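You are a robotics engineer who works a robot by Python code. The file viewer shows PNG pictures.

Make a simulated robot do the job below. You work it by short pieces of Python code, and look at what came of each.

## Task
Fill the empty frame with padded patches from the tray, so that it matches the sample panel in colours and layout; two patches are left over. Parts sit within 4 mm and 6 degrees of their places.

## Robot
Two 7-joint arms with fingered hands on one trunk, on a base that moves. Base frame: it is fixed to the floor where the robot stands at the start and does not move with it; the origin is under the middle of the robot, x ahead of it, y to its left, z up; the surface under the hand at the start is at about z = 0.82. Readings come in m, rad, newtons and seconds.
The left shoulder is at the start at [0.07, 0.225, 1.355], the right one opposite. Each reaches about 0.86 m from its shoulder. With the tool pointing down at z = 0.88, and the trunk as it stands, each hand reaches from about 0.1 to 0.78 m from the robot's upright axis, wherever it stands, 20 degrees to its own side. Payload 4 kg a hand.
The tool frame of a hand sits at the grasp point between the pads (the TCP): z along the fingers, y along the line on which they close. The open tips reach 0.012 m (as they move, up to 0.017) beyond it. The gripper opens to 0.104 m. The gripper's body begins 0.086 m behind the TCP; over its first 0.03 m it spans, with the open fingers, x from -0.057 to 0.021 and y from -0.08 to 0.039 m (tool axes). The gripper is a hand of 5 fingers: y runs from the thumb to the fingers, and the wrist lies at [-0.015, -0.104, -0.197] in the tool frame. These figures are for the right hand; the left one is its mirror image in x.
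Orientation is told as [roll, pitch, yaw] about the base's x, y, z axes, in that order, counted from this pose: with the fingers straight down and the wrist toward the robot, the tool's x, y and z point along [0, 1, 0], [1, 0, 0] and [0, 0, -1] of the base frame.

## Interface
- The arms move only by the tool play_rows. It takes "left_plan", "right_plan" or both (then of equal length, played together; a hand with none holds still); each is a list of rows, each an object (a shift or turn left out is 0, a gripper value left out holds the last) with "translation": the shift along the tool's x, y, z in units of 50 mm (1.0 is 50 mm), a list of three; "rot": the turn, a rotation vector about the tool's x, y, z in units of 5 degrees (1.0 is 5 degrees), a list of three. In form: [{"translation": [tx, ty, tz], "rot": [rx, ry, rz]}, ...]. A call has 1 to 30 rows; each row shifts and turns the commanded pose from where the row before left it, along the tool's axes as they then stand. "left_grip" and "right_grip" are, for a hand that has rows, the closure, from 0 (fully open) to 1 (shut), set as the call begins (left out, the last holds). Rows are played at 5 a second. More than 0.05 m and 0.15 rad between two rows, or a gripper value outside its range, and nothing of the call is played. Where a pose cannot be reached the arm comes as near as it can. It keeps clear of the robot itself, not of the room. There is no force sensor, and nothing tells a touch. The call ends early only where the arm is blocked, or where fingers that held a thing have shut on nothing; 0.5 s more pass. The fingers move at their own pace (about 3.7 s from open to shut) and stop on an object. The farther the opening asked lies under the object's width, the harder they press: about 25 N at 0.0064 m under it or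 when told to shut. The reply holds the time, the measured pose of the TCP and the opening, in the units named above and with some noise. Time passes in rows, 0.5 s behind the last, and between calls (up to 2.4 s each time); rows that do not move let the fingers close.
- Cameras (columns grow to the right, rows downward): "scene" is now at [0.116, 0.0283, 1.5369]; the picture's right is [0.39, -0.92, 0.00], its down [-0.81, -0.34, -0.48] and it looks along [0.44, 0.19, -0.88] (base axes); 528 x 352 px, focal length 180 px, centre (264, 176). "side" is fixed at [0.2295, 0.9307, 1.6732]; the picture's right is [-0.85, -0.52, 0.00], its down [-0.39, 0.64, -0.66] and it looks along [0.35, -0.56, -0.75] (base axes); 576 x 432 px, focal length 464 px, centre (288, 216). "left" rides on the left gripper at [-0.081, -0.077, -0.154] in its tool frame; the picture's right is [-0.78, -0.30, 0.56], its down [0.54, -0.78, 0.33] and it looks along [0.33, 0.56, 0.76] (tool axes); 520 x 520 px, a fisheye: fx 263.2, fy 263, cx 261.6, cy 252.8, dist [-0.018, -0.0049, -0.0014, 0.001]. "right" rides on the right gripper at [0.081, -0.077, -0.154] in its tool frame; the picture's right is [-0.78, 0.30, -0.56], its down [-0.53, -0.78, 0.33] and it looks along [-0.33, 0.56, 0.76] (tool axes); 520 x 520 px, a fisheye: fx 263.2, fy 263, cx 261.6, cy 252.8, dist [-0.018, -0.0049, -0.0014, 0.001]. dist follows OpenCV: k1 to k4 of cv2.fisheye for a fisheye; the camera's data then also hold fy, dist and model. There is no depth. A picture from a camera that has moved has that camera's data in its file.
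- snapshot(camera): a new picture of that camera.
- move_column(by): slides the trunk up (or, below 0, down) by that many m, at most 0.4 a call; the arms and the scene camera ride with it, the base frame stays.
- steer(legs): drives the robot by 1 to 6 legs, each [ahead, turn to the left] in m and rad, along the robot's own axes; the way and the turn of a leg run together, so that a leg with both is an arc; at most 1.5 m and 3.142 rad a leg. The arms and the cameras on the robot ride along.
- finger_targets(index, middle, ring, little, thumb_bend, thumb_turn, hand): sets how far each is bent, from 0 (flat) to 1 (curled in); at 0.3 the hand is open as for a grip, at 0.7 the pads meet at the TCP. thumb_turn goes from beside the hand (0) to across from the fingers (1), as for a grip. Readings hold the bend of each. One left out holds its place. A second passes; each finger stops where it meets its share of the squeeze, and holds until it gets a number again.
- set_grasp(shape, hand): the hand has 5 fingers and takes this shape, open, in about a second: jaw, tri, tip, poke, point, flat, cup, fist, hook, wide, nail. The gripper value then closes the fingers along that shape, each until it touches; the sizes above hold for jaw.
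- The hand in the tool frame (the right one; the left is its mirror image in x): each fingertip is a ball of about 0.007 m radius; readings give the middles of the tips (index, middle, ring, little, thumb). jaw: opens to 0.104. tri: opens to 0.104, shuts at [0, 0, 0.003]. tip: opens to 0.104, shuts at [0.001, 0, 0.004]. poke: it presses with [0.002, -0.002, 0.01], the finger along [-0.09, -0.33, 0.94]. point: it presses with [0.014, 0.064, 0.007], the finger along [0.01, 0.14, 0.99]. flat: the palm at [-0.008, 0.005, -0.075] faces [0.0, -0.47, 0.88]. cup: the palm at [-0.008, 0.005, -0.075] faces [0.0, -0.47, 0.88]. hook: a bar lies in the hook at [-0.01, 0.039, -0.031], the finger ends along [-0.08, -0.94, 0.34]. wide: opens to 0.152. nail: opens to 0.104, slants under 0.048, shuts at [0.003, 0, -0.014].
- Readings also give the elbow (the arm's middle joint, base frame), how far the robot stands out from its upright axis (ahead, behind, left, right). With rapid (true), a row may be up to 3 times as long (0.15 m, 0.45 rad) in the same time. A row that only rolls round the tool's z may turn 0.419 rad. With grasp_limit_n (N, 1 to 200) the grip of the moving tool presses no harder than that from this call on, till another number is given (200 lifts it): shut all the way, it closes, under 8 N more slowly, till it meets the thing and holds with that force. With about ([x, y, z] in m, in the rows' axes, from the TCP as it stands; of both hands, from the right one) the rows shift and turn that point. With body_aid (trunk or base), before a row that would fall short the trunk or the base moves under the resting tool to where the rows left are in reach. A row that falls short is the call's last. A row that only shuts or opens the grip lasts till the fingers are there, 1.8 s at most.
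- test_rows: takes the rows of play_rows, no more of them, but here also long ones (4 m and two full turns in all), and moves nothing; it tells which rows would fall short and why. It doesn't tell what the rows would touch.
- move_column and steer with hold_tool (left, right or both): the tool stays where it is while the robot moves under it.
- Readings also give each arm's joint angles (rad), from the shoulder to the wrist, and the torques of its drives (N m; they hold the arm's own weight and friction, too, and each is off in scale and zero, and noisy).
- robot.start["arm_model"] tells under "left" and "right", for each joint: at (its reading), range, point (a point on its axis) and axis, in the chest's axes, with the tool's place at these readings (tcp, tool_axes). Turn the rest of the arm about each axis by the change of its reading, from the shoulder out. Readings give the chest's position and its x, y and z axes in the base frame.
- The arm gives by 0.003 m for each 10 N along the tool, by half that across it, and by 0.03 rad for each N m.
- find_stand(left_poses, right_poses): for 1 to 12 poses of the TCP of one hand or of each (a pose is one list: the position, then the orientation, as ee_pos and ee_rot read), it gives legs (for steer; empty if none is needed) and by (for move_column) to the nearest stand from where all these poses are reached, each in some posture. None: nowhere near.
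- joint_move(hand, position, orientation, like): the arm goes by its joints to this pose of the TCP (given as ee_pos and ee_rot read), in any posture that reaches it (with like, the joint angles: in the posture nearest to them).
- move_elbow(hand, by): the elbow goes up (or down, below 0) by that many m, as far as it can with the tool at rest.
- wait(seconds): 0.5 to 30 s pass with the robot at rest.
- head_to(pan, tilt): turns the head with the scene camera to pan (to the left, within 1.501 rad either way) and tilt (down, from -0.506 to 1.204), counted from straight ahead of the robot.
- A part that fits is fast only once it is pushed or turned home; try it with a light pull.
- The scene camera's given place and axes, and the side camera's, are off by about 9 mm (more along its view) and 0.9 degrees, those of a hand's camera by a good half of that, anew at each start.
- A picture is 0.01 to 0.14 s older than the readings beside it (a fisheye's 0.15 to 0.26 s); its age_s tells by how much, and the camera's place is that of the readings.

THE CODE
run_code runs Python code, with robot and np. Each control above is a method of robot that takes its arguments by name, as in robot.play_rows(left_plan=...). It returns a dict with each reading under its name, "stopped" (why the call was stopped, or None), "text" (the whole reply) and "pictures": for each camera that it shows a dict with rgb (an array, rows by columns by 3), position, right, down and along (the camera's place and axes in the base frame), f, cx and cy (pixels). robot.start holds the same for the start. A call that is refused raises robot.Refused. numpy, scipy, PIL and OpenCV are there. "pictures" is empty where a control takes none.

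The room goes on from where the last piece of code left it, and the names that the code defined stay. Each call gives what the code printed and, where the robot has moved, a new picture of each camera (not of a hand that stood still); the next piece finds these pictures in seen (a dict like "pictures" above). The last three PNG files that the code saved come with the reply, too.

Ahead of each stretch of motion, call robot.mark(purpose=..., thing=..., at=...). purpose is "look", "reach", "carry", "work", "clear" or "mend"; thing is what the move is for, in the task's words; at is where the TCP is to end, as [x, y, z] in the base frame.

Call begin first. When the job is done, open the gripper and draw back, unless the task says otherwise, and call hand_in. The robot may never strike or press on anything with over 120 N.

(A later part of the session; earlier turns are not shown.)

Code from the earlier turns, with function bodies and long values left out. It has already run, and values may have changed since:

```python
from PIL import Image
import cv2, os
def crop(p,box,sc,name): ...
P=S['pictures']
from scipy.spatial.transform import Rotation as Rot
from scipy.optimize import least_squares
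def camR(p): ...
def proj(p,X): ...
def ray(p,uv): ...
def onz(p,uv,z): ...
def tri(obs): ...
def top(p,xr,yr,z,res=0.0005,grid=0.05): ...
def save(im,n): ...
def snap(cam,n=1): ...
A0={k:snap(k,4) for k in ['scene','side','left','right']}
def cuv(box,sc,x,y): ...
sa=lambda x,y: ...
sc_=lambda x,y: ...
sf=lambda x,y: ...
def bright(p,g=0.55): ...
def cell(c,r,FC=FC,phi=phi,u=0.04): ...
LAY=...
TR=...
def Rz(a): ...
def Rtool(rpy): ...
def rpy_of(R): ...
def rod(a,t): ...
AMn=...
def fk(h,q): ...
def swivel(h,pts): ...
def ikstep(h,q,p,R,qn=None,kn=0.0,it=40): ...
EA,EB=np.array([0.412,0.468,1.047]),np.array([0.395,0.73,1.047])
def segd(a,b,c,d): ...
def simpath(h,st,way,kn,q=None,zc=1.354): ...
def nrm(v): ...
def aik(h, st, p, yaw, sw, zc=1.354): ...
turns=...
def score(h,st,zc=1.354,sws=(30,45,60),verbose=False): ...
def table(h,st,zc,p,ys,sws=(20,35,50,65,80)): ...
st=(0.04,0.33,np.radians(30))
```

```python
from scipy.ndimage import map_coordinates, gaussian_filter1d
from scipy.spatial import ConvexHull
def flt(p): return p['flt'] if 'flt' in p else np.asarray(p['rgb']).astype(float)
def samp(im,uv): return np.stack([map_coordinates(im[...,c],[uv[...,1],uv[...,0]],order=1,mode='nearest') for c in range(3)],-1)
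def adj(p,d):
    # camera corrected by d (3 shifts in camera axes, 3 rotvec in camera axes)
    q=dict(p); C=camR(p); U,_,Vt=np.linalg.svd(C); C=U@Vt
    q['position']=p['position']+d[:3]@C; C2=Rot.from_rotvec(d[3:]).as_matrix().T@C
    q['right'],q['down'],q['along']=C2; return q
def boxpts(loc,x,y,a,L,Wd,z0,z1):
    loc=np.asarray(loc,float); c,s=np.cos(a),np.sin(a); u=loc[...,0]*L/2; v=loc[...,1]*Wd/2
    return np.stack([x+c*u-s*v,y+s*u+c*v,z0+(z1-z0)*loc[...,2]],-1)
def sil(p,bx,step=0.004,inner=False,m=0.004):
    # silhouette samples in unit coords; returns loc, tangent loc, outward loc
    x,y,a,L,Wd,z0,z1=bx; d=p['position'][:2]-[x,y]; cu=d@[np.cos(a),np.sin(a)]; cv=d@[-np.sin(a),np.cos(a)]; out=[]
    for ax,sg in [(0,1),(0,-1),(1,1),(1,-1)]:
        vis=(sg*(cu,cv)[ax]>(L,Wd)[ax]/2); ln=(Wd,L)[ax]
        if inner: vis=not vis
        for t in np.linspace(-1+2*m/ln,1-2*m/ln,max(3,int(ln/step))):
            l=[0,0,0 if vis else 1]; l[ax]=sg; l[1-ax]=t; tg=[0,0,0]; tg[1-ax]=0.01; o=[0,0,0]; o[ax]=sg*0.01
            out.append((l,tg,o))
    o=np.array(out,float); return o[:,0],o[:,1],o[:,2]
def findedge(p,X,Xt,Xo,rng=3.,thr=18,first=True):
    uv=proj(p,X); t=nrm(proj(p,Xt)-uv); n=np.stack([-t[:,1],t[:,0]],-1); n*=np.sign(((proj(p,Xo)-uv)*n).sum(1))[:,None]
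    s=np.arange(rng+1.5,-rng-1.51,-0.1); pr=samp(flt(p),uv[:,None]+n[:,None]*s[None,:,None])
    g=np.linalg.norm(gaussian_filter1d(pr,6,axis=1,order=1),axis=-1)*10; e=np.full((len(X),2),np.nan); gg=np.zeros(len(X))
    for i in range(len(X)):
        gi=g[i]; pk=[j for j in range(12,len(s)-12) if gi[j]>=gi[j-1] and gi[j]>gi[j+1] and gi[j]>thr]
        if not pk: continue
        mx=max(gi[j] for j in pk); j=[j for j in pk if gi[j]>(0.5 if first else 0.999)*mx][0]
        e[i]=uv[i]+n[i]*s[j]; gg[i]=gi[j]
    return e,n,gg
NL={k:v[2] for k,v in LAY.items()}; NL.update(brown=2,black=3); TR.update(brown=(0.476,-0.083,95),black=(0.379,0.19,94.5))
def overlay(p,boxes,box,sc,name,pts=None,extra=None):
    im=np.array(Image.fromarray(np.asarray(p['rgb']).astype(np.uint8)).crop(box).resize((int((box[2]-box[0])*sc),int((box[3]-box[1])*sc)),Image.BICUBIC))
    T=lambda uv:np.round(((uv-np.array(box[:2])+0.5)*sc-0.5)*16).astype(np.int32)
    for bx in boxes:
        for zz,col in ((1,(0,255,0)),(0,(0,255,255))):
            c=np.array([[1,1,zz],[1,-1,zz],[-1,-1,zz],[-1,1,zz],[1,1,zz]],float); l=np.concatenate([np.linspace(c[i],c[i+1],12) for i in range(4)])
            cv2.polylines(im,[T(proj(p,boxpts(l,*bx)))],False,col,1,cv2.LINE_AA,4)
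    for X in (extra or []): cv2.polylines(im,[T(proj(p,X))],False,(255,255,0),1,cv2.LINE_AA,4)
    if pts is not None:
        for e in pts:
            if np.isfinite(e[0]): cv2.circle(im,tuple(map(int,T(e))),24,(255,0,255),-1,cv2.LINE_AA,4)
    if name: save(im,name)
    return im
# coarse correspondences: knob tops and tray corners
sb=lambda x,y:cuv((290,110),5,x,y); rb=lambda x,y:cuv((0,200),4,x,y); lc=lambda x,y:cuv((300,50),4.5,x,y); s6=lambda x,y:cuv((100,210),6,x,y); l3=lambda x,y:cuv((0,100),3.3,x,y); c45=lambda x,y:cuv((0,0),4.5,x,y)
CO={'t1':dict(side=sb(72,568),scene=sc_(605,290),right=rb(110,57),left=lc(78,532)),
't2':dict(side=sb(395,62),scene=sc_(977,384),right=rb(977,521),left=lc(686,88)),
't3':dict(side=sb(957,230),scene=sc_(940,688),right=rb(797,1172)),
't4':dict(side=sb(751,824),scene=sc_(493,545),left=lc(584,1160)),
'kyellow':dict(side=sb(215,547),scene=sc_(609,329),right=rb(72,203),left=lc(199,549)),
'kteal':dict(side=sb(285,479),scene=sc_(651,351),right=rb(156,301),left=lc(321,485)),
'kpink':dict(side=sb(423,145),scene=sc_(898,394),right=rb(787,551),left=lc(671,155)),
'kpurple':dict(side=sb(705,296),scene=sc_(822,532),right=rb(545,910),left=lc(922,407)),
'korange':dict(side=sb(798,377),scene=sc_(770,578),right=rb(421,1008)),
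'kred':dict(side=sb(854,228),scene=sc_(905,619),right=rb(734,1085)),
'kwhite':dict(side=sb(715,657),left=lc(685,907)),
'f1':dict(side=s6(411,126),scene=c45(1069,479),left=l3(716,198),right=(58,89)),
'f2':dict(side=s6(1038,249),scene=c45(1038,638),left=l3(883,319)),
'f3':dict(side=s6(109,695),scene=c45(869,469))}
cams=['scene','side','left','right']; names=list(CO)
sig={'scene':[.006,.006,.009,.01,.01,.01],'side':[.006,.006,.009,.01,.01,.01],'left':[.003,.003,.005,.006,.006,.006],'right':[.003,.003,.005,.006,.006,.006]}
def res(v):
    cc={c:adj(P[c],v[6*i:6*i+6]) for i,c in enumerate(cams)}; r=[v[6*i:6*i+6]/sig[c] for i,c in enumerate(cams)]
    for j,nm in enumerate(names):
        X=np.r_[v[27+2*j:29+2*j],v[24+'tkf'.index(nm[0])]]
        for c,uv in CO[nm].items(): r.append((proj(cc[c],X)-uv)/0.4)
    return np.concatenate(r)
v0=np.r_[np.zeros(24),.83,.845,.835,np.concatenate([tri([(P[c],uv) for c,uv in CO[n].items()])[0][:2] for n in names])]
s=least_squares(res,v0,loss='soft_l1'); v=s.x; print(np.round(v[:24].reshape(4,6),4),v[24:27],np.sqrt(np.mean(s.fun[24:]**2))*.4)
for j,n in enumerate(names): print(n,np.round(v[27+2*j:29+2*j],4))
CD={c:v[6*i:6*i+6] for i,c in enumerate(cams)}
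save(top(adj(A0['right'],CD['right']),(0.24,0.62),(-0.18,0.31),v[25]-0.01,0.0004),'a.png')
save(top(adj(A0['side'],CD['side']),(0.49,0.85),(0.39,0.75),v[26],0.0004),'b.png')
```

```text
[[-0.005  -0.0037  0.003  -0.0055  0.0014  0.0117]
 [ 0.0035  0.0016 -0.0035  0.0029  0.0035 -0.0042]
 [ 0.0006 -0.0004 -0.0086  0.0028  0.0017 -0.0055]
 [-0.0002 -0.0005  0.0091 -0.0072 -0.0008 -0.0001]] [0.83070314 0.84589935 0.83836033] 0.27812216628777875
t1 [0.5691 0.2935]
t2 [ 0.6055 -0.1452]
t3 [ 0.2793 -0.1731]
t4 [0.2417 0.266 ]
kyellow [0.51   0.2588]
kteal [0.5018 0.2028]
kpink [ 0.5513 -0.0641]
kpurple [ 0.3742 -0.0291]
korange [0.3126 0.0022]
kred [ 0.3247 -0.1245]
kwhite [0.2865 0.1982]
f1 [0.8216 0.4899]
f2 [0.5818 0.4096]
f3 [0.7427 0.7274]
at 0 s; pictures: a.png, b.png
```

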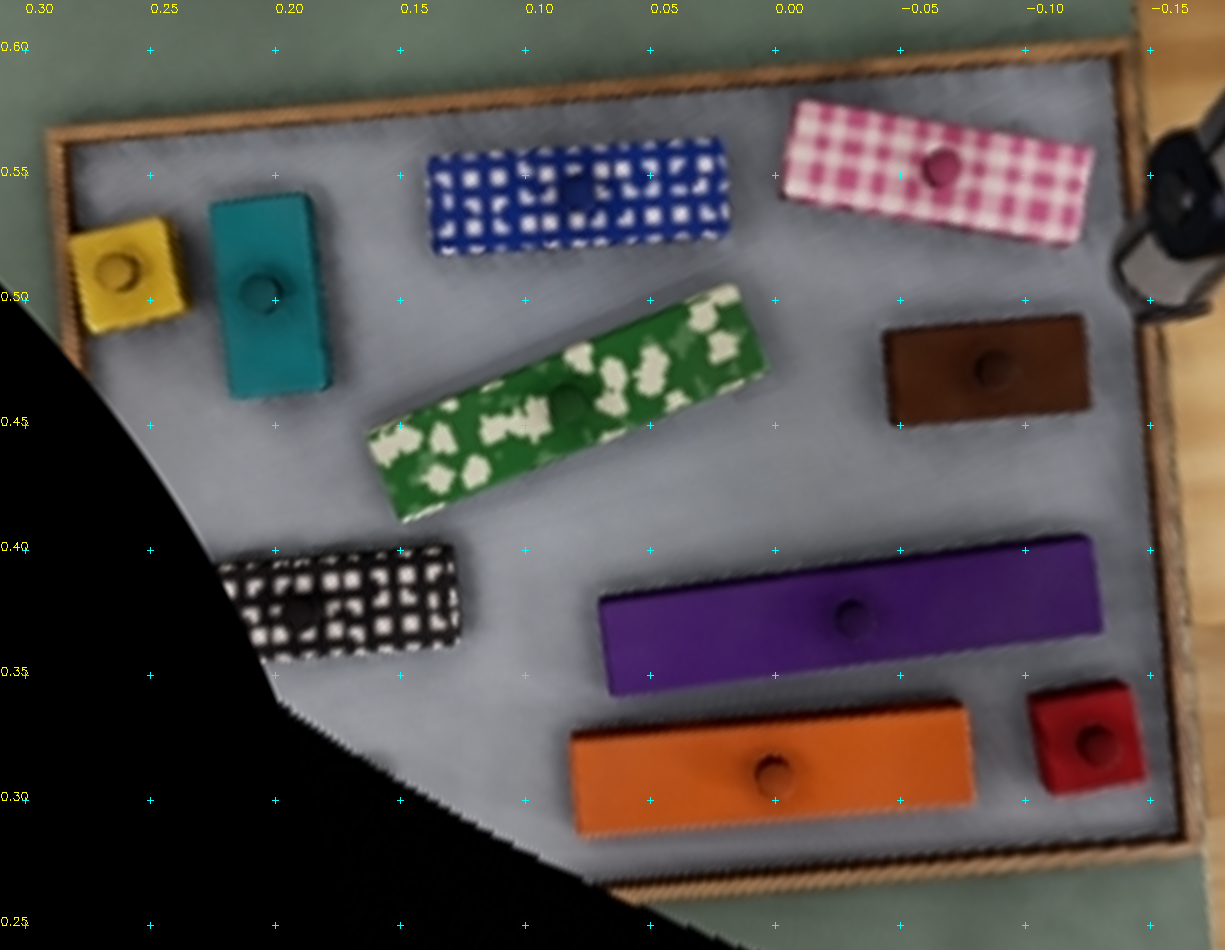

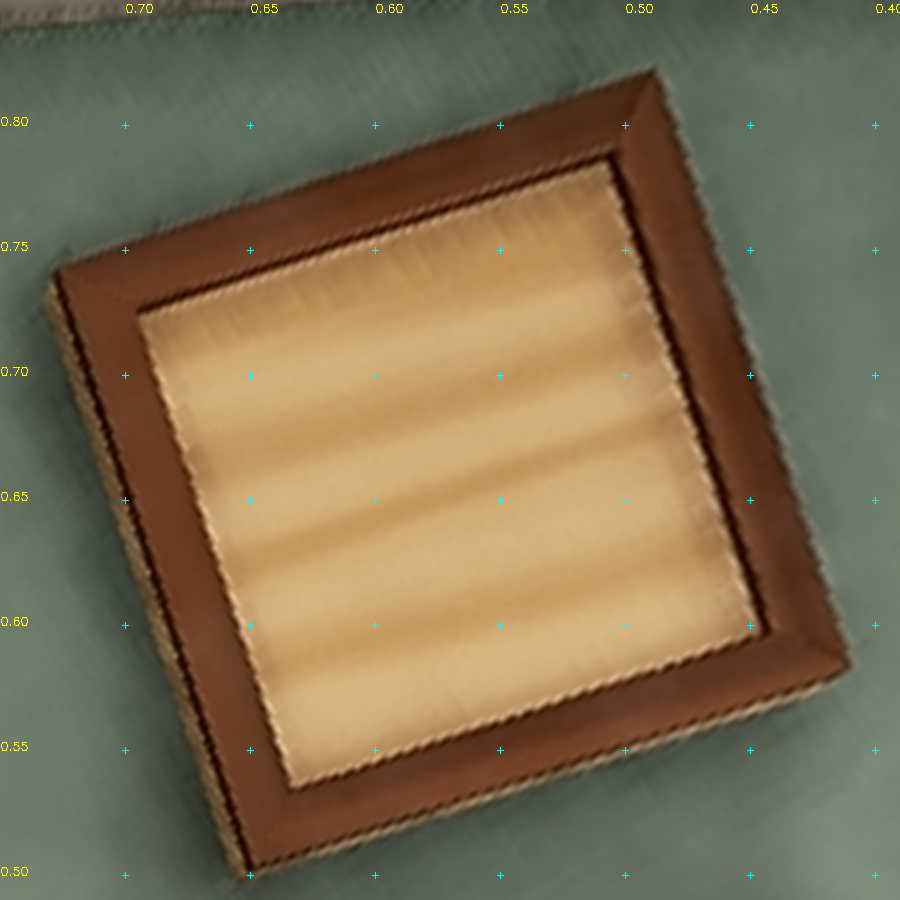

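```python
TP={'purple':[0.3742,-0.0291,97.3],'pink':[0.5513,-0.0641,80.2],'orange':[0.3126,0.0022,94.3],'green':[0.459,0.083,112],'blue':[0.5415,0.079,93.8],'yellow':[0.51,0.2588,11],'red':[0.3247,-0.1245,9],'white':[0.2865,0.1982,96],'teal':[0.5018,0.2028,6],'brown':[0.472,-0.085,94],'black':[0.377,0.187,94.5]}
for k in TP: TP[k][2]=np.radians(TP[k][2])
pn=list(TP)
def unpack(v):
    cd={c:v[6*i:6*i+6] for i,c in enumerate(cams)}; u,g,z0,h=v[24:28]; fr=v[28:35]
    bx={k:(*v[39+3*i:42+3*i],NL[k]*u-g,u-g,z0,z0+h) for i,k in enumerate(pn)}
    bx['fin']=(fr[0],fr[1],fr[2],fr[3],fr[3],fr[5]-fr[6],fr[5]); bx['fout']=(fr[0],fr[1],fr[2],fr[4],fr[4],fr[5]-0.016,fr[5])
    return cd,bx,v[35:39]
v=np.r_[np.concatenate([CD[c] for c in cams]),0.04,0.002,0.824,0.012,0.6622,0.5685,np.radians(18.45),0.202,0.251,0.838,0.005,0,0,0,0,np.concatenate([TP[k] for k in pn])]
use={'scene':pn+['fin'],'side':['purple','pink','green','blue','yellow','red','teal','brown','white','fin','fout'],'left':['pink','green','blue','yellow','teal','brown','white','black'],'right':['purple','pink','orange','green','blue','yellow','red','teal','brown']}
for it in range(4):
    cd,bx,_=unpack(v); obs=[]
    for c in cams:
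        p=adj(A0[c],cd[c])
        for k in use[c]:
            l,t,o=sil(p,bx[k],inner=(k=='fin'),step=0.005)
            if k=='fin': o=-o
            e,n,g=findedge(p,boxpts(l,*bx[k]),boxpts(l+t,*bx[k]),boxpts(l+o,*bx[k]),rng=2 if it<2 else 1.2); ok=np.isfinite(e[:,0]); obs.append((c,k,l[ok],e[ok],n[ok]))
    def res(v):
        cd,bx,b=unpack(v); cc={c:adj(P[c],cd[c]) for c in cams}
        return np.concatenate([cd[c]/sig[c]*2 for c in cams]+[b/0.1]+[(((proj(cc[c],boxpts(l,*bx[k]))-e)*n).sum(1)+b[cams.index(c)])/0.4 for c,k,l,e,n in obs])
    s=least_squares(res,v,loss='soft_l1',x_scale='jac',max_nfev=15); v=s.x
    print(np.round(v[24:39],4),np.sqrt(np.mean(s.fun[28:]**2))*.4)
cd,bx,_=unpack(v); print(np.round(v[:24].reshape(4,6),4))
for k in pn: print(k,np.round(bx[k][:2],4),round(np.degrees(bx[k][2]),2))
V0=v.copy(); CD=cd; BX0=bx
overlay(adj(A0['side'],cd['side']),[bx[k] for k in pn],(310,120,480,270),7,'a.png',np.concatenate([e for c,k,l,e,n in obs if c=='side']))
crop(A0['side'],(318,192,370,236),20,'b.png')
crop(A0['side'],(320,295,385,410),10,'c.png')
```

```text
[ 0.0403  0.0021  0.8254  0.0106  0.6642  0.5695  0.3158  0.2028  0.2521  0.8417  0.0077  0.0448  0.0963 -0.0238  0.1861] 0.6704030959950424
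[ 0.0406  0.002   0.8234  0.0098  0.6655  0.5694  0.3163  0.2031  0.253   0.8389  0.0078  0.0433  0.0347 -0.0476  0.0072] 0.6895064130860753
[ 0.0405  0.0019  0.8255  0.0099  0.6644  0.569   0.3164  0.2019  0.2536  0.8401  0.0058  0.0325  0.0671 -0.0205  0.1218] 0.4888775917052402
[ 0.0404  0.002   0.8262  0.0101  0.6647  0.5687  0.3161  0.2018  0.2534  0.8407  0.0058  0.0444  0.0784 -0.0167  0.2207] 0.4591101527407802
[[-0.0031 -0.0006  0.0007  0.0003  0.0033  0.0063]
 [-0.0004 -0.0017 -0.003   0.0019  0.0054 -0.0033]
 [ 0.0003 -0.0006 -0.0113  0.0049 -0.0012 -0.0072]
 [-0.001   0.0001  0.0052  0.0023  0.0128 -0.0012]]
purple [ 0.3767 -0.0325] 97.49
pink [ 0.5568 -0.0694] 80.05
orange [ 0.315 -0.001] 94.78
green [0.4628 0.0813] 112.48
blue [0.5451 0.0771] 93.99
yellow [0.5139 0.2578] 12.35
red [ 0.3271 -0.1287] 9.64
white [0.2885 0.196 ] 99.37
teal [0.5049 0.2018] 6.27
brown [ 0.4755 -0.0887] 94.85
black [0.3789 0.1859] 94.82
at 0 s; pictures: a.png, b.png, c.png
```

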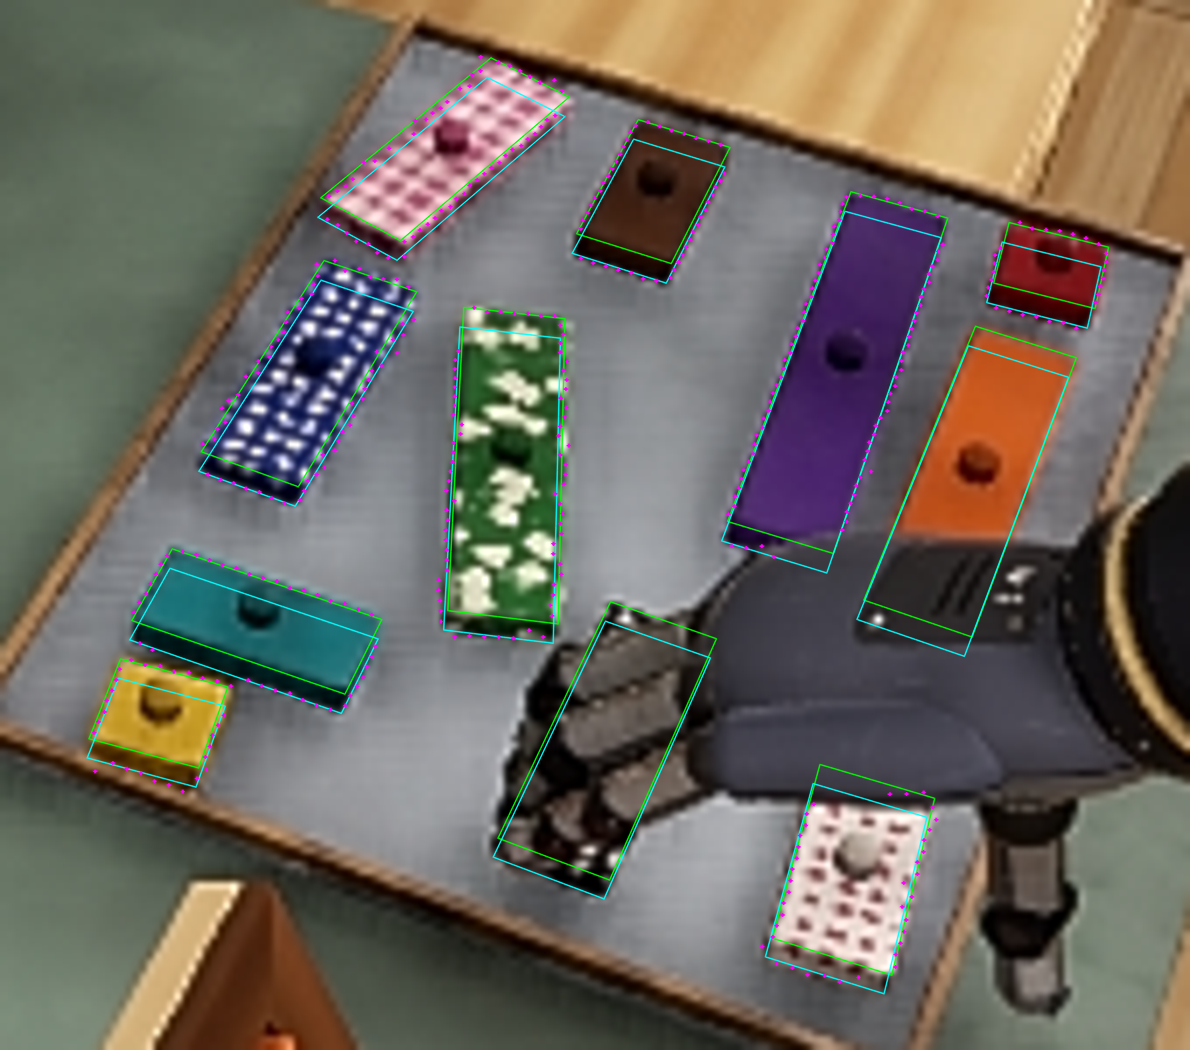

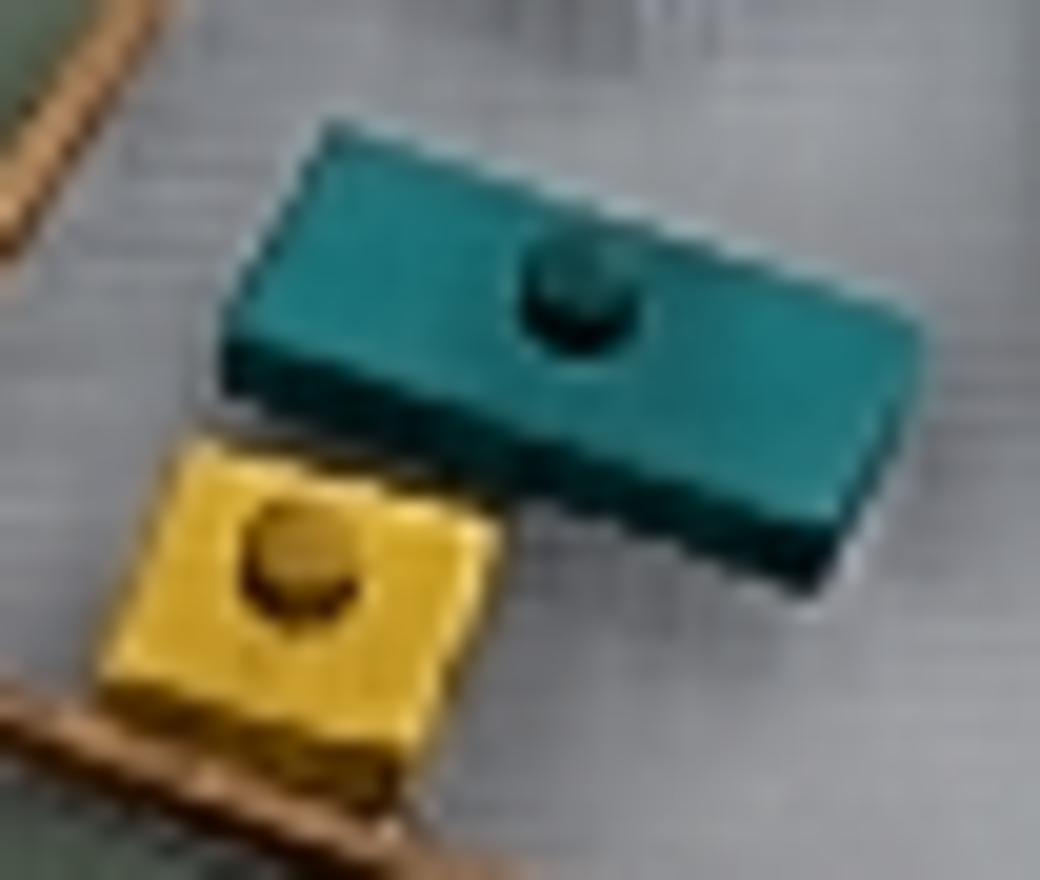

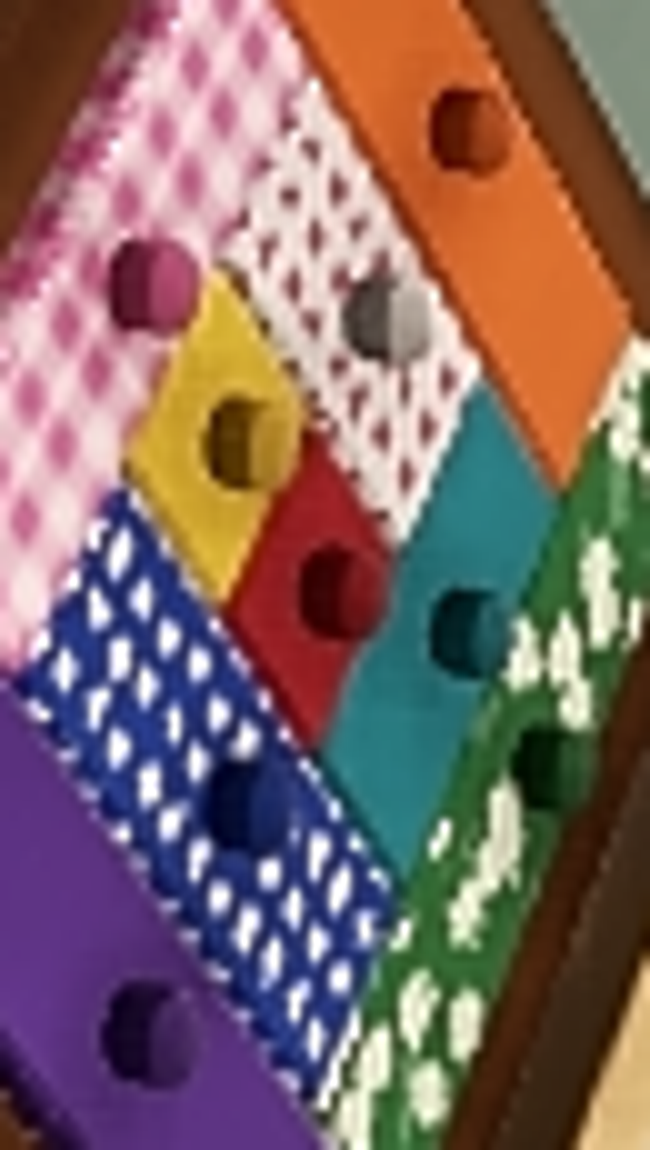

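```python
def floor(p):
    im=top(p,(-1.0,0.8),(-0.8,1.8),0.0,0.004,0.2); return im
save(np.vstack([np.hstack([floor(A0['left']),floor(A0['side'])]),np.hstack([floor(A0['scene']),floor(A0['right'])])]),'a.png')
print('rack post',tri([(P['side'],sf(538,868)),(P['scene'],c45(50,222))]))
for z in (1.0,1.1,1.2,1.3,1.4): print(z,onz(P['side'],sf(538,868),z))
for k in pn: TR[k]=(*BX0[k][:2],np.degrees(BX0[k][2]))
FC=np.array([0.6645,0.5687]);phi=0.3162
def cell(c,r,u=0.0402):
    up=np.array([np.cos(phi),np.sin(phi)]); lf=np.array([-np.sin(phi),np.cos(phi)])
    return FC+up*(2-r)*u+lf*(2-c)*u
def score(h,st,zc=1.354,verbose=False,skip=('purple',)):
    ys=np.radians(np.arange(0,111,10))[:,None]; tot=[]
    def f(p,y,sws):
        q,mg,L,Ew,Ww,cl,E,W=aik(h,st,np.array(p),y,np.radians(np.array(sws))[None],zc)
        return np.minimum.reduce([mg,(0.638-L)*20,(cl-0.07)*8,-q[...,5]]).min(1)
    for k in LAY:
        b=None; pp=f([*cell(*LAY[k][:2]),0.856],ys,(35,60))
        for t in turns[k]:
            s=pp if k in skip else np.minimum.reduce([pp,f([*TR[k][:2],0.847],ys-np.radians(t),(50,65)),f([*TR[k][:2],0.89],ys-np.radians(t),(50,65))]); i=s.argmax()
            if b is None or s[i]>b[0]: b=(s[i],t,np.degrees(ys[i,0]))
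            if verbose: print(k,t,np.round(s,2))
        tot.append(b)
    return min(b[0] for b in tot),tot
for skip in [('purple',),('purple','orange','white','red')]:
  for x in (0.0,0.03):
    res=[]
    for y in np.arange(0.2,0.56,0.025):
        for hd in range(10,70,5):
            for zc in (1.28,1.32,1.354,1.40):
                res.append((round(score('right',(x,y,np.radians(hd)),zc,skip=skip)[0],2),round(y,3),hd,zc))
    res.sort(reverse=True); print(skip,x,[tuple(map(float,r)) for r in res[:10]])
table('right',(0,0,0),1.354,[*TR['purple'][:2],0.847],[-50,-40,-30,-20,110,120,130,140])
```

```text
rack post (array([0.33276649, 0.82916753, 1.28764585]), [array([1.7, 1.8]), array([ 0.5, -0.6])])
1.0 [0.41343381 0.7526185  1.        ]
1.1 [0.3861115  0.77907149 1.1       ]
1.2 [0.35878919 0.80552447 1.2       ]
1.3 [0.33146687 0.83197746 1.3       ]
1.4 [0.30414456 0.85843044 1.4       ]
('purple',) 0.0 [(0.28, 0.45, 30.0, 1.354), (0.27, 0.45, 35.0, 1.4), (0.27, 0.45, 25.0, 1.32), (0.27, 0.425, 35.0, 1.354), (0.26, 0.4, 35.0, 1.354), (0.24, 0.5, 30.0, 1.4), (0.24, 0.475, 35.0, 1.4), (0.24, 0.425, 40.0, 1.4), (0.24, 0.425, 30.0, 1.32), (0.23, 0.475, 30.0, 1.354)]
('purple',) 0.03 [(0.28, 0.525, 20.0, 1.4), (0.28, 0.475, 20.0, 1.354), (0.28, 0.45, 25.0, 1.354), (0.27, 0.475, 15.0, 1.32), (0.27, 0.45, 30.0, 1.4), (0.27, 0.425, 25.0, 1.354), (0.26, 0.475, 30.0, 1.4), (0.26, 0.475, 25.0, 1.4), (0.26, 0.45, 20.0, 1.32), (0.25, 0.5, 25.0, 1.4)]
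('purple', 'orange', 'white', 'red') 0.0 [(0.4, 0.45, 45.0, 1.4), (0.4, 0.45, 40.0, 1.4), (0.4, 0.425, 45.0, 1.4), (0.4, 0.4, 45.0, 1.4), (0.38, 0.425, 50.0, 1.4), (0.38, 0.425, 40.0, 1.4), (0.38, 0.425, 40.0, 1.354), (0.38, 0.425, 35.0, 1.354), (0.38, 0.4, 50.0, 1.4), (0.38, 0.4, 40.0, 1.354)]
('purple', 'orange', 'white', 'red') 0.03 [(0.44, 0.45, 35.0, 1.4), (0.44, 0.425, 35.0, 1.4), (0.42, 0.475, 35.0, 1.4), (0.42, 0.475, 30.0, 1.4), (0.41, 0.425, 40.0, 1.4), (0.41, 0.4, 40.0, 1.4), (0.4, 0.475, 40.0, 1.4), (0.4, 0.45, 40.0, 1.4), (0.39, 0.5, 30.0, 1.4), (0.39, 0.45, 30.0, 1.4)]
   yaw -50 L 0.466 0.12 j6 q6-1.9 cl0.44 | 0.07 j6 q6-1.9 cl0.44 | 0.07 j6 q6-1.9 cl0.44 | 0.12 j6 q6-1.9 cl0.44 | 0.21 j6 q6-1.8 cl0.44
   yaw -40 L 0.453 0.21 j6 q6-1.8 cl0.46 | 0.16 j6 q6-1.9 cl0.46 | 0.14 j6 q6-1.9 cl0.46 | 0.18 j6 q6-1.8 cl0.46 | 0.25 j6 q6-1.8 cl0.46
   yaw -30 L 0.440 0.32 j6 q6-1.7 cl0.48 | 0.26 j6 q6-1.8 cl0.48 | 0.23 j6 q6-1.8 cl0.48 | 0.25 j6 q6-1.8 cl0.48 | 0.31 j6 q6-1.7 cl0.48
   yaw -20 L 0.428 0.44 j6 q6-1.6 cl0.50 | 0.37 j6 q6-1.6 cl0.50 | 0.34 j6 q6-1.7 cl0.50 | 0.34 j6 q6-1.7 cl0.50 | 0.38 j6 q6-1.6 cl0.50
   yaw 110 L 0.483 0.48 j6 q6-1.5 cl0.59 | 0.63 j6 q6-1.4 cl0.59 | 0.81 j6 q6-1.2 cl0.59 | 0.92 j2 q6-1.0 cl0.59 | 0.95 j2 q6-0.8 cl0.59
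   yaw 120 L 0.496 0.38 j6 q6-1.6 cl0.58 | 0.54 j6 q6-1.5 cl0.58 | 0.71 j6 q6-1.3 cl0.58 | 0.88 j2 q6-1.1 cl0.58 | 0.90 j2 q6-0.9 cl0.58
   yaw 130 L 0.509 0.30 j6 q6-1.7 cl0.57 | 0.45 j6 q6-1.6 cl0.57 | 0.61 j6 q6-1.4 cl0.57 | 0.79 j6 q6-1.2 cl0.57 | 0.85 j2 q6-1.0 cl0.57
   yaw 140 L 0.521 0.22 j6 q6-1.8 cl0.56 | 0.36 j6 q6-1.6 cl0.56 | 0.52 j6 q6-1.5 cl0.56 | 0.69 j6 q6-1.3 cl0.56 | 0.80 j2 q6-1.1 cl0.56
at 0 s; pictures: a.png
```

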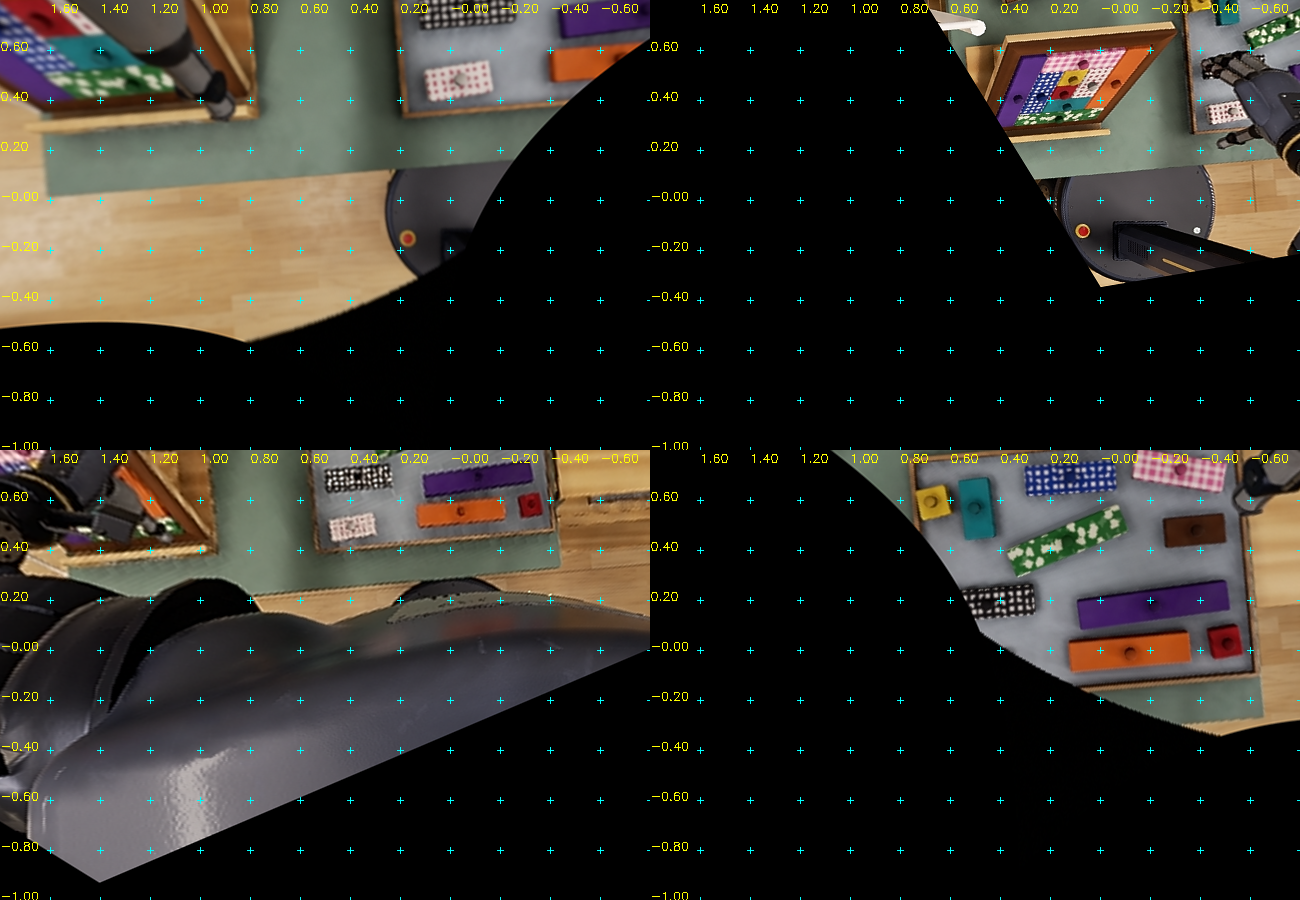

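```python
turns={}
for k in LAY:
    d=(np.degrees(phi)+LAY[k][3]-TR[k][2]); per=90 if LAY[k][2]==1 else 180
    turns[k]=[round(d+n*per,1) for n in range(-3,4) if -95<d+n*per<112]
print(turns)
for st in [(0.01,0.43,np.radians(33)),(0.01,0.46,np.radians(28))]:
    print(st,np.arange(0,111,10)); score('right',st,verbose=True,skip=())
st=(0.01,0.44,np.radians(31))
for k,ys in [('purple',[-60,-45,-30]),('orange',[-70,-55,-40,100,115]),('white',[-50,-20,100,120,135]),('red',[-60,-40,20,40]),('pink',[5,20,35]),('green',[50,70])]:
    print(k,'pick'); table('right',st,1.354,[*TR[k][:2],0.847],ys)
for k in ['purple','pink','green','teal']:
    print(k,'put'); table('right',st,1.354,[*cell(*LAY[k][:2]),0.856],[35,50,65,80])
for hd in (0,30,60,88):
    print('hold',hd); table('right',(0,0,np.radians(hd)),1.354,[0.575,0.08,1.0],[13])
```

```text
07 -0.03]
red 8.5 [0.04 0.1  0.19 0.28 0.28 0.29 0.3  0.25 0.18 0.12 0.06 0.02]
red 98.5 [0.04 0.1  0.19 0.28 0.3  0.3  0.29 0.29 0.29 0.28 0.28 0.07]
white -81.3 [ 0.22  0.24  0.18  0.13  0.07  0.02 -0.03 -0.07 -0.11 -0.14 -0.17 -0.28]
white 98.7 [-0.07 -0.    0.06  0.12  0.11  0.06 -0.44 -0.54 -0.51 -0.46 -0.4  -0.32]
teal -78.2 [-0.01  0.07  0.16  0.26  0.24  0.16  0.09  0.03 -0.03 -0.09 -0.13 -0.17]
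teal 101.8 [-0.12 -0.06  0.02  0.12  0.24  0.36  0.4   0.38  0.38  0.38  0.4   0.39]
(0.01, 0.46, np.float64(0.4886921905584123)) [  0  10  20  30  40  50  60  70  80  90 100 110]
purple -79.4 [-0.23 -0.21 -0.16 -0.1  -0.05 -0.09 -0.12 -0.15 -0.17 -0.17 -0.17 -0.19]
purple 100.6 [-0.23 -0.21 -0.16 -0.1  -0.02  0.06  0.15  0.21  0.28  0.31  0.14 -0.19]
pink 28.1 [ 0.21  0.25  0.3   0.37  0.39  0.23  0.02 -0.24 -0.54 -0.85 -1.18 -1.51]
orange -76.7 [ 0.17  0.09  0.03 -0.03 -0.09 -0.13 -0.17 -0.2  -0.22 -0.22 -0.22 -0.51]
orange 103.3 [ 0.3   0.29  0.28  0.27  0.23  0.2   0.19  0.2   0.22  0.13 -0.2  -0.51]
green -4.4 [-0.2  -0.12 -0.02  0.09  0.21  0.34  0.44  0.43  0.34  0.25  0.17  0.1 ]
blue -75.9 [-0.16 -0.11 -0.03  0.06  0.14  0.09  0.04 -0.   -0.04 -0.07 -0.12 -0.13]
blue 104.1 [-0.16 -0.11 -0.03  0.06  0.14  0.23  0.31  0.38  0.43  0.47  0.22 -0.11]
yellow -84.2 [ 0.08  0.15  0.23  0.31  0.26  0.18  0.1   0.04 -0.02 -0.14 -0.46 -0.79]
yellow 5.8 [ 0.08  0.15  0.23  0.31  0.39  0.46  0.53  0.46  0.18 -0.14 -0.46 -0.79]
yellow 95.8 [-0.12 -0.05  0.02  0.12  0.23  0.36  0.44  0.42  0.18 -0.14 -0.46 -0.79]
red -81.5 [-0.01  0.05  0.05  0.02 -0.08 -0.14 -0.13 -0.07 -0.07 -0.06 -0.04 -0.07]
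red 8.5 [-0.01  0.05  0.13  0.23  0.32  0.33  0.34  0.26  0.2   0.14  0.08 -0.07]
red 98.5 [-0.01  0.05  0.13  0.23  0.31  0.3   0.3   0.3   0.3   0.3   0.25 -0.07]
white -81.3 [ 0.2   0.24  0.18  0.11  0.06  0.   -0.05 -0.09 -0.13 -0.16 -0.19 -0.45]
white 98.7 [-0.04  0.03  0.12  0.13  0.12  0.08 -0.17 -0.3  -0.32 -0.29 -0.24 -0.45]
teal -78.2 [-0.06  0.03  0.12  0.23  0.23  0.15  0.08  0.02 -0.04 -0.09 -0.13 -0.17]
teal 101.8 [-0.09 -0.03  0.06  0.16  0.28  0.4   0.44  0.42  0.42  0.43  0.45  0.45]
purple pick
   yaw -60 L 0.407 0.23 j2 q6-1.0 cl0.36 | 0.29 j2 q6-1.0 cl0.40 | 0.39 j2 q6-1.0 cl0.42 | 0.34 j1 q6-1.0 cl0.43 | 0.20 j1 q6-1.0 cl0.43
   yaw -45 L 0.414 0.23 j2 q6-1.0 cl0.37 | 0.27 j2 q6-1.0 cl0.41 | 0.36 j2 q6-0.9 cl0.44 | 0.34 j1 q6-0.8 cl0.45 | 0.19 j1 q6-0.8 cl0.45
   yaw -30 L 0.426 0.26 j2 q6-1.1 cl0.37 | 0.29 j2 q6-1.0 cl0.42 | 0.36 j2 q6-0.9 cl0.46 | 0.34 j1 q6-0.7 cl0.47 | 0.19 j1 q6-0.6 cl0.48
orange pick
   yaw -70 L 0.373 0.03 j2 q6-1.0 cl0.35 | 0.08 j2 q6-1.0 cl0.39 | 0.18 j2 q6-1.0 cl0.40 | 0.31 j1 q6-1.1 cl0.40 | 0.17 j1 q6-1.1 cl0.40
   yaw -55 L 0.377 0.02 j2 q6-1.0 cl0.35 | 0.05 j2 q6-0.9 cl0.39 | 0.13 j2 q6-0.9 cl0.42 | 0.24 j2 q6-0.9 cl0.43 | 0.17 j1 q6-0.8 cl0.43
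   yaw -40 L 0.387 0.06 j2 q6-1.1 cl0.35 | 0.06 j2 q6-0.9 cl0.40 | 0.11 j2 q6-0.8 cl0.44 | 0.21 j2 q6-0.7 cl0.45 | 0.17 j1 q6-0.7 cl0.45
   yaw 100 L 0.520 -0.18 j6 q6-2.2 cl0.40 | -0.06 j6 q6-2.1 cl0.44 | 0.08 j6 q6-1.9 cl0.48 | 0.24 j6 q6-1.8 cl0.52 | 0.27 j1 q6-1.6 cl0.54
   yaw 115 L 0.519 -0.23 j6 q6-2.2 cl0.39 | -0.13 j6 q6-2.1 cl0.44 | 0.01 j6 q6-2.0 cl0.48 | 0.16 j6 q6-1.8 cl0.51 | 0.29 j1 q6-1.7 cl0.53
white pick
   yaw -50 L 0.311 -0.22 j2 q6-0.8 cl0.29 | -0.02 j2 q6-0.9 cl0.29 | 0.15 j1 q6-1.0 cl0.29 | 0.12 j1 q6-1.2 cl0.29 | 0.12 j1 q6-1.3 cl0.29
   yaw -20 L 0.317 -0.45 j2 q6-1.0 cl0.30 | -0.48 j2 q6-0.9 cl0.33 | -0.42 j2 q6-0.7 cl0.34 | -0.29 j2 q6-0.6 cl0.34 | -0.11 j2 q6-0.6 cl0.34
   yaw 100 L 0.387 -0.08 j6 q6-2.1 cl0.35 | 0.08 j6 q6-1.9 cl0.37 | 0.27 j6 q6-1.7 cl0.38 | 0.33 j1 q6-1.5 cl0.38 | 0.20 j1 q6-1.3 cl0.38
   yaw 120 L 0.391 -0.17 j6 q6-2.2 cl0.34 | -0.02 j6 q6-2.0 cl0.36 | 0.16 j6 q6-1.8 cl0.36 | 0.36 j6 q6-1.7 cl0.36 | 0.24 j1 q6-1.4 cl0.36
   yaw 135 L 0.392 -0.22 j6 q6-2.2 cl0.32 | -0.09 j6 q6-2.1 cl0.34 | 0.08 j6 q6-1.9 cl0.34 | 0.28 j6 q6-1.7 cl0.34 | 0.28 j1 q6-1.5 cl0.34
red pick
   yaw -60 L 0.458 0.38 j2 q6-1.0 cl0.38 | 0.38 j2 q6-1.0 cl0.43 | 0.42 j2 q6-0.9 cl0.48 | 0.35 j1 q6-0.8 cl0.51 | 0.19 j1 q6-0.8 cl0.53
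   yaw -40 L 0.475 0.42 j2 q6-1.1 cl0.39 | 0.41 j2 q6-1.0 cl0.44 | 0.43 j2 q6-0.9 cl0.49 | 0.35 j1 q6-0.7 cl0.52 | 0.19 j1 q6-0.6 cl0.55
   yaw 20 L 0.558 0.42 j6 q6-1.6 cl0.44 | 0.55 j6 q6-1.5 cl0.47 | 0.49 j1 q6-1.3 cl0.51 | 0.35 j1 q6-1.2 cl0.54 | 0.21 j1 q6-1.0 cl0.57
   yaw 40 L 0.585 0.27 j6 q6-1.7 cl0.45 | 0.38 j6 q6-1.6 cl0.48 | 0.50 j1 q6-1.5 cl0.51 | 0.37 j1 q6-1.4 cl0.54 | 0.25 j1 q6-1.3 cl0.56
pink pick
   yaw 5 L 0.557 0.85 j2 q6-1.1 cl0.39 | 0.84 j1 q6-1.0 cl0.43 | 0.70 j1 q6-0.9 cl0.46 | 0.57 j1 q6-0.8 cl0.50 | 0.44 j1 q6-0.6 cl0.52
   yaw 20 L 0.579 0.74 j6 q6-1.3 cl0.40 | 0.85 j6 q6-1.2 cl0.43 | 0.73 j1 q6-1.0 cl0.46 | 0.61 j1 q6-0.9 cl0.49 | 0.49 j1 q6-0.8 cl0.52
   yaw 35 L 0.602 0.63 j6 q6-1.4 cl0.41 | 0.72 j6 q6-1.3 cl0.44 | 0.79 j4 q6-1.2 cl0.46 | 0.69 j1 q6-1.1 cl0.48 | 0.59 j1 q6-1.0 cl0.51
green pick
   yaw 50 L 0.480 0.39 j6 q6-1.6 cl0.37 | 0.55 j6 q6-1.5 cl0.42 | 0.60 j1 q6-1.3 cl0.45 | 0.45 j1 q6-1.1 cl0.47 | 0.31 j1 q6-0.9 cl0.47
   yaw 70 L 0.504 0.22 j6 q6-1.8 cl0.37 | 0.37 j6 q6-1.6 cl0.42 | 0.53 j6 q6-1.5 cl0.45 | 0.51 j1 q6-1.3 cl0.47 | 0.38 j1 q6-1.1 cl0.48
purple put
   yaw 35 L 0.562 0.52 j2 q6-0.9 cl0.04 | 0.64 j2 q6-0.9 cl0.07 | 0.74 j2 q6-0.9 cl0.09 | 0.81 j2 q6-0.8 cl0.11 | 0.85 j2 q6-0.7 cl0.12
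   yaw 50 L 0.568 0.54 j2 q6-0.9 cl0.06 | 0.66 j2 q6-0.8 cl0.08 | 0.76 j2 q6-0.8 cl0.10 | 0.83 j2 q6-0.7 cl0.12 | 0.87 j2 q6-0.6 cl0.14
   yaw 65 L 0.581 0.55 j2 q6-0.9 cl0.08 | 0.66 j2 q6-0.9 cl0.10 | 0.76 j2 q6-0.8 cl0.12 | 0.83 j2 q6-0.7 cl0.14 | 0.87 j2 q6-0.5 cl0.15
   yaw 80 L 0.599 0.55 j2 q6-1.0 cl0.09 | 0.65 j2 q6-0.9 cl0.11 | 0.73 j2 q6-0.8 cl0.13 | 0.79 j2 q6-0.7 cl0.15 | 0.82 j4 q6-0.6 cl0.16
pink put
   yaw 35 L 0.613 0.57 j2 q6-0.8 cl0.11 | 0.65 j2 q6-0.7 cl0.13 | 0.69 j4 q6-0.7 cl0.14 | 0.69 j4 q6-0.6 cl0.16 | 0.69 j4 q6-0.5 cl0.17
   yaw 50 L 0.623 0.56 j4 q6-0.8 cl0.13 | 0.56 j4 q6-0.7 cl0.14 | 0.56 j4 q6-0.7 cl0.15 | 0.56 j4 q6-0.6 cl0.17 | 0.56 j4 q6-0.5 cl0.18
   yaw 65 L 0.640 0.22 j4 q6-0.8 cl0.16 | 0.22 j4 q6-0.7 cl0.16 | 0.22 j4 q6-0.7 cl0.16 | 0.22 j4 q6-0.7 cl0.17 | 0.22 j4 q6-0.6 cl0.17
   yaw 80 L 0.661 0.09 j4 q6-0.9 cl0.18 | 0.09 j4 q6-0.9 cl0.18 | 0.09 j4 q6-0.9 cl0.18 | 0.09 j4 q6-0.9 cl0.18 | 0.09 j4 q6-0.9 cl0.18
green put
   yaw 35 L 0.479 0.65 j2 q6-1.0 cl0.08 | 0.82 j2 q6-1.0 cl0.09 | 0.93 j4 q6-0.9 cl0.10 | 0.93 j4 q6-0.9 cl0.10 | 0.93 j4 q6-0.8 cl0.11
   yaw 50 L 0.488 0.66 j2 q6-1.0 cl0.10 | 0.83 j2 q6-1.0 cl0.11 | 0.98 j4 q6-0.9 cl0.12 | 0.98 j4 q6-0.8 cl0.13 | 0.98 j4 q6-0.7 cl0.13
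   yaw 65 L 0.503 0.67 j2 q6-1.1 cl0.12 | 0.83 j2 q6-1.0 cl0.13 | 0.99 j2 q6-0.9 cl0.15 | 1.05 j4 q6-0.7 cl0.15 | 1.05 j4 q6-0.6 cl0.16
   yaw 80 L 0.523 0.68 j2 q6-1.2 cl0.13 | 0.83 j2 q6-1.1 cl0.15 | 0.98 j2 q6-0.9 cl0.16 | 1.11 j2 q6-0.8 cl0.17 | 1.15 j4 q6-0.6 cl0.18
teal put
   yaw 35 L 0.510 0.64 j2 q6-1.0 cl0.09 | 0.80 j2 q6-1.0 cl0.11 | 0.94 j2 q6-0.9 cl0.12 | 1.06 j2 q6-0.8 cl0.13 | 1.09 j4 q6-0.8 cl0.14
   yaw 50 L 0.520 0.66 j2 q6-1.0 cl0.11 | 0.81 j2 q6-0.9 cl0.13 | 0.96 j2 q6-0.8 cl0.14 | 1.07 j2 q6-0.7 cl0.15 | 1.14 j4 q6-0.6 cl0.16
   yaw 65 L 0.536 0.67 j2 q6-1.1 cl0.13 | 0.82 j2 q6-1.0 cl0.15 | 0.95 j2 q6-0.8 cl0.16 | 1.07 j2 q6-0.7 cl0.17 | 1.15 j2 q6-0.6 cl0.18
   yaw 80 L 0.556 0.68 j2 q6-1.2 cl0.14 | 0.82 j2 q6-1.1 cl0.16 | 0.94 j2 q6-0.9 cl0.18 | 1.05 j2 q6-0.8 cl0.19 | 1.12 j2 q6-0.6 cl0.20
hold 0
   yaw 13 L 0.511 0.28 j2 q6-1.4 cl0.46 | 0.39 j2 q6-1.4 cl0.46 | 0.47 j2 q6-1.4 cl0.46 | 0.52 j2 q6-1.3 cl0.46 | 0.54 j2 q6-1.2 cl0.46
hold 30
   yaw 13 L 0.397 0.41 j6 q6-1.6 cl0.46 | 0.42 j6 q6-1.6 cl0.46 | 0.47 j6 q6-1.5 cl0.46 | 0.54 j6 q6-1.5 cl0.46 | 0.58 j4 q6-1.4 cl0.46
hold 60
   yaw 13 L 0.307 0.24 j4 q6-1.6 cl0.46 | 0.24 j4 q6-1.6 cl0.46 | 0.24 j4 q6-1.5 cl0.46 | 0.24 j4 q6-1.5 cl0.46 | 0.24 j4 q6-1.4 cl0.46
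hold 88
   yaw 13 L 0.295 0.20 j4 q6-1.5 cl0.46 | 0.20 j4 q6-1.4 cl0.46 | 0.20 j4 q6-1.3 cl0.46 | 0.19 j1 q6-1.2 cl0.46 | -0.02 j1 q6-1.1 cl0.46
at 0 s; pictures: none, as the robot has not moved
```

```python
cs={c:adj(P[c],CD[c]) for c in cams}
print('easel front corner',tri([(cs['side'],sa(490,84)),(cs['scene'],sc_(317,222))]),tri([(cs['side'],sa(443,80)),(cs['scene'],sc_(332,216))]))
def ortho(C): U,_,Vt=np.linalg.svd(C); return U@Vt
_Rt=AMn['right']['R']; _pt=AMn['right']['tcp']+[0,0,1.355]
MR=_Rt.T@ortho(camR(P['right'])).T; MT=_Rt.T@(P['right']['position']-_pt); print(MT)
def toolpose(p):
    R=ortho(camR(p)).T@MR.T; return p['position']-R@MT,R
LOG=[]; CMD=[_pt.copy(),_Rt.copy()]
def show(r):
    LOG.append({k:v for k,v in r.items()})
    q=np.array(r['right_joint angles'])
    print('t',r['time_s'],'stopped',r['stopped'],'pos',r['right_ee_pos'],'rot',np.round(np.degrees(r['right_ee_rot']),2),'gap',r['right_finger_gap'],'base',r['robot x, y, heading'],'chest z',r['chest position'][2])
    print('  q',q,'swivel %.0f'%swivel('right',fk('right',q)[2]),'elbow',r['right_elbow'])
    if 'right' in r['pictures']:
        t,R=toolpose(r['pictures']['right']); print('  tool from cam',np.round(t,4),np.round(np.degrees(rpy_of(R)),2),'minus cmd mm',np.round((t-CMD[0])*1e3,2),np.round(np.degrees(Rot.from_matrix(R@CMD[1].T).as_rotvec()),2))
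def rows_for(poses,start=None):
    p,R=start or CMD; rows=[]
    for p1,R1 in poses:
        rows.append({'translation':(R.T@(p1-p)/0.05).tolist(),'rot':(np.degrees(Rot.from_matrix(R.T@R1).as_rotvec())/5).tolist()}); p,R=p1,R1
    return rows
def path(pts,R1,vmax=0.04,wmax=0.13,rspan=(0,1),nmin=2,start=None,ease=True):
    # smooth path from the commanded pose through corner-cut waypoints
    p0,Ra=start or CMD; Q=np.array([p0]+[np.array(x,float) for x in pts])
    for _ in range(4):
        if len(Q)>2: Q=np.vstack([Q[:1]]+[np.array([.75*a+.25*b,.25*a+.75*b]) for a,b in zip(Q[:-1],Q[1:])]+[Q[-1:]])
    d=np.r_[0,np.cumsum(np.linalg.norm(np.diff(Q,axis=0),axis=1))]; Ln=d[-1]; rv=Rot.from_matrix(R1@Ra.T).as_rotvec()
    for n in range(nmin,31):
        t=(np.arange(n)+.5)/n; w=np.minimum(1,np.minimum(t,1-t)/0.22) if ease else np.ones(n); s=np.r_[0,np.cumsum(w)]/w.sum()
        a=np.clip((s-rspan[0])/(rspan[1]-rspan[0]),0,1)
        if np.diff(s).max()*Ln<=vmax and np.diff(a).max()*np.linalg.norm(rv)<=wmax: break
    return [(np.array([np.interp(si*Ln,d,Q[:,j]) for j in range(3)]),Rot.from_rotvec(rv*ai).as_matrix()@Ra) for si,ai in zip(s[1:],a[1:])]
def play(poses,**kw):
    r=robot.play_rows(right_plan=rows_for(poses),**kw); CMD[0],CMD[1]=poses[-1][0].copy(),poses[-1][1].copy(); show(r); return r
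def Ry(d): return Rtool([0,0,np.radians(d)])
robot.mark(purpose='reach',thing='purple patch',at=[0.377,-0.032,0.85])
r=robot.set_grasp(shape='tri',hand='right'); show(r); print(r['right_fingertips'])
r=play(path([[0.56,0.055,0.98]],Ry(15)),right_grip=0.66); print(r['text'])
A1={'right':snap('right',3)}
```

```text
easel front corner (array([0.39331603, 0.46841688, 1.05571807]), [array([-0.8, -0.9]), array([-0.3,  0.5])]) (array([0.40991666, 0.4686335 , 1.04651443]), [array([-0.7, -0.7]), array([-0.3,  0.4])])
[ 0.0813152  -0.07704068 -0.15432441]
t 0.9 stopped None pos [0.5408, -0.0164, 1.1021] rot [0.   0.   0.06] gap 0.1021 base [0.0015, 0.0022, -0.001] chest z 1.3538
  q [ 0.768  0.14  -0.799  1.845  0.19  -1.827  0.841] swivel 35 elbow [0.3095, -0.2587, 1.1265]
[[0.0098, 0.0584, 0.0032], [-0.0088, 0.0585, 0.004], [-0.0253, -0.0073, -0.0503], [-0.0358, -0.0101, -0.0547], [0.0002, -0.0591, 0.0014]]
t 2.4 stopped None pos [0.5605, 0.0533, 0.9781] rot [-0.11  0.17 15.13] gap 0.0342 base [0.0015, 0.0022, -0.001] chest z 1.3539
  q [ 0.75   0.12  -1.042  1.511  0.251 -1.342  0.794] swivel 43 elbow [0.3028, -0.2441, 1.1208]
time_s: 2.4
left_ee_pos: [0.2817, 0.3908, 1.0454]
left_ee_rot: [-0.003, 0.0, -0.002]
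left_finger_gap: 0.1038
left_shape: jaw
left_bend: [0.3, 0.3, 0.3, 0.3, 0.3, 0.97]
left_fingertips: [[-0.0059, 0.0584, 0.0026], [0.0112, 0.0593, 0.0036], [0.0279, 0.0604, 0.0004], [0.043, 0.0571, -0.0182], [0.0002, -0.0585, 0.0015]]
left_joint angles: [-0.771, 0.501, 0.791, 2.51, 0.904, -1.297, 0.019]
left_joint torques: [-1.95, 5.94, 4.21, 3.71, 0.04, 0.82, -0.04]
left_elbow: [-0.1162, 0.3953, 1.1423]
right_ee_pos: [0.5605, 0.0533, 0.9781]
right_ee_rot: [-0.002, 0.003, 0.264]
right_finger_gap: 0.0342
right_shape: tri
right_bend: [0.58, 0.57, 0.95, 0.96, 0.57, 1.0]
right_fingertips: [[0.0084, 0.0231, 0.0039], [-0.0092, 0.0243, 0.0044], [-0.024, -0.0072, -0.0558], [-0.0358, -0.0072, -0.0628], [-0.0003, -0.0237, 0.0026]]
right_joint angles: [0.75, 0.12, -1.042, 1.511, 0.251, -1.342, 0.794]
right_joint torques: [15.3, -4.41, 5.21, 5.57, -0.5, 0.38, 0.16]
right_elbow: [0.3028, -0.2441, 1.1208]
right joints allow a turn about the tool's z of: [1.047, -2.094]
trunk travel left (down, up): [-0.85, 0.09]
robot x, y, heading: [0.0015, 0.0022, -0.001]
stands out: [0.624, 0.27, 0.474, 0.318]
chest position: [0.0014, 0.001, 1.3539]
chest axes: [[1.0, 0.0, -0.0001], [0.0, 1.0, -0.0001], [0.0001, 0.0001, 1.0]]
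head pan, tilt: [0.401, 1.068]
at 2 s; pictures: scene, right, side
```

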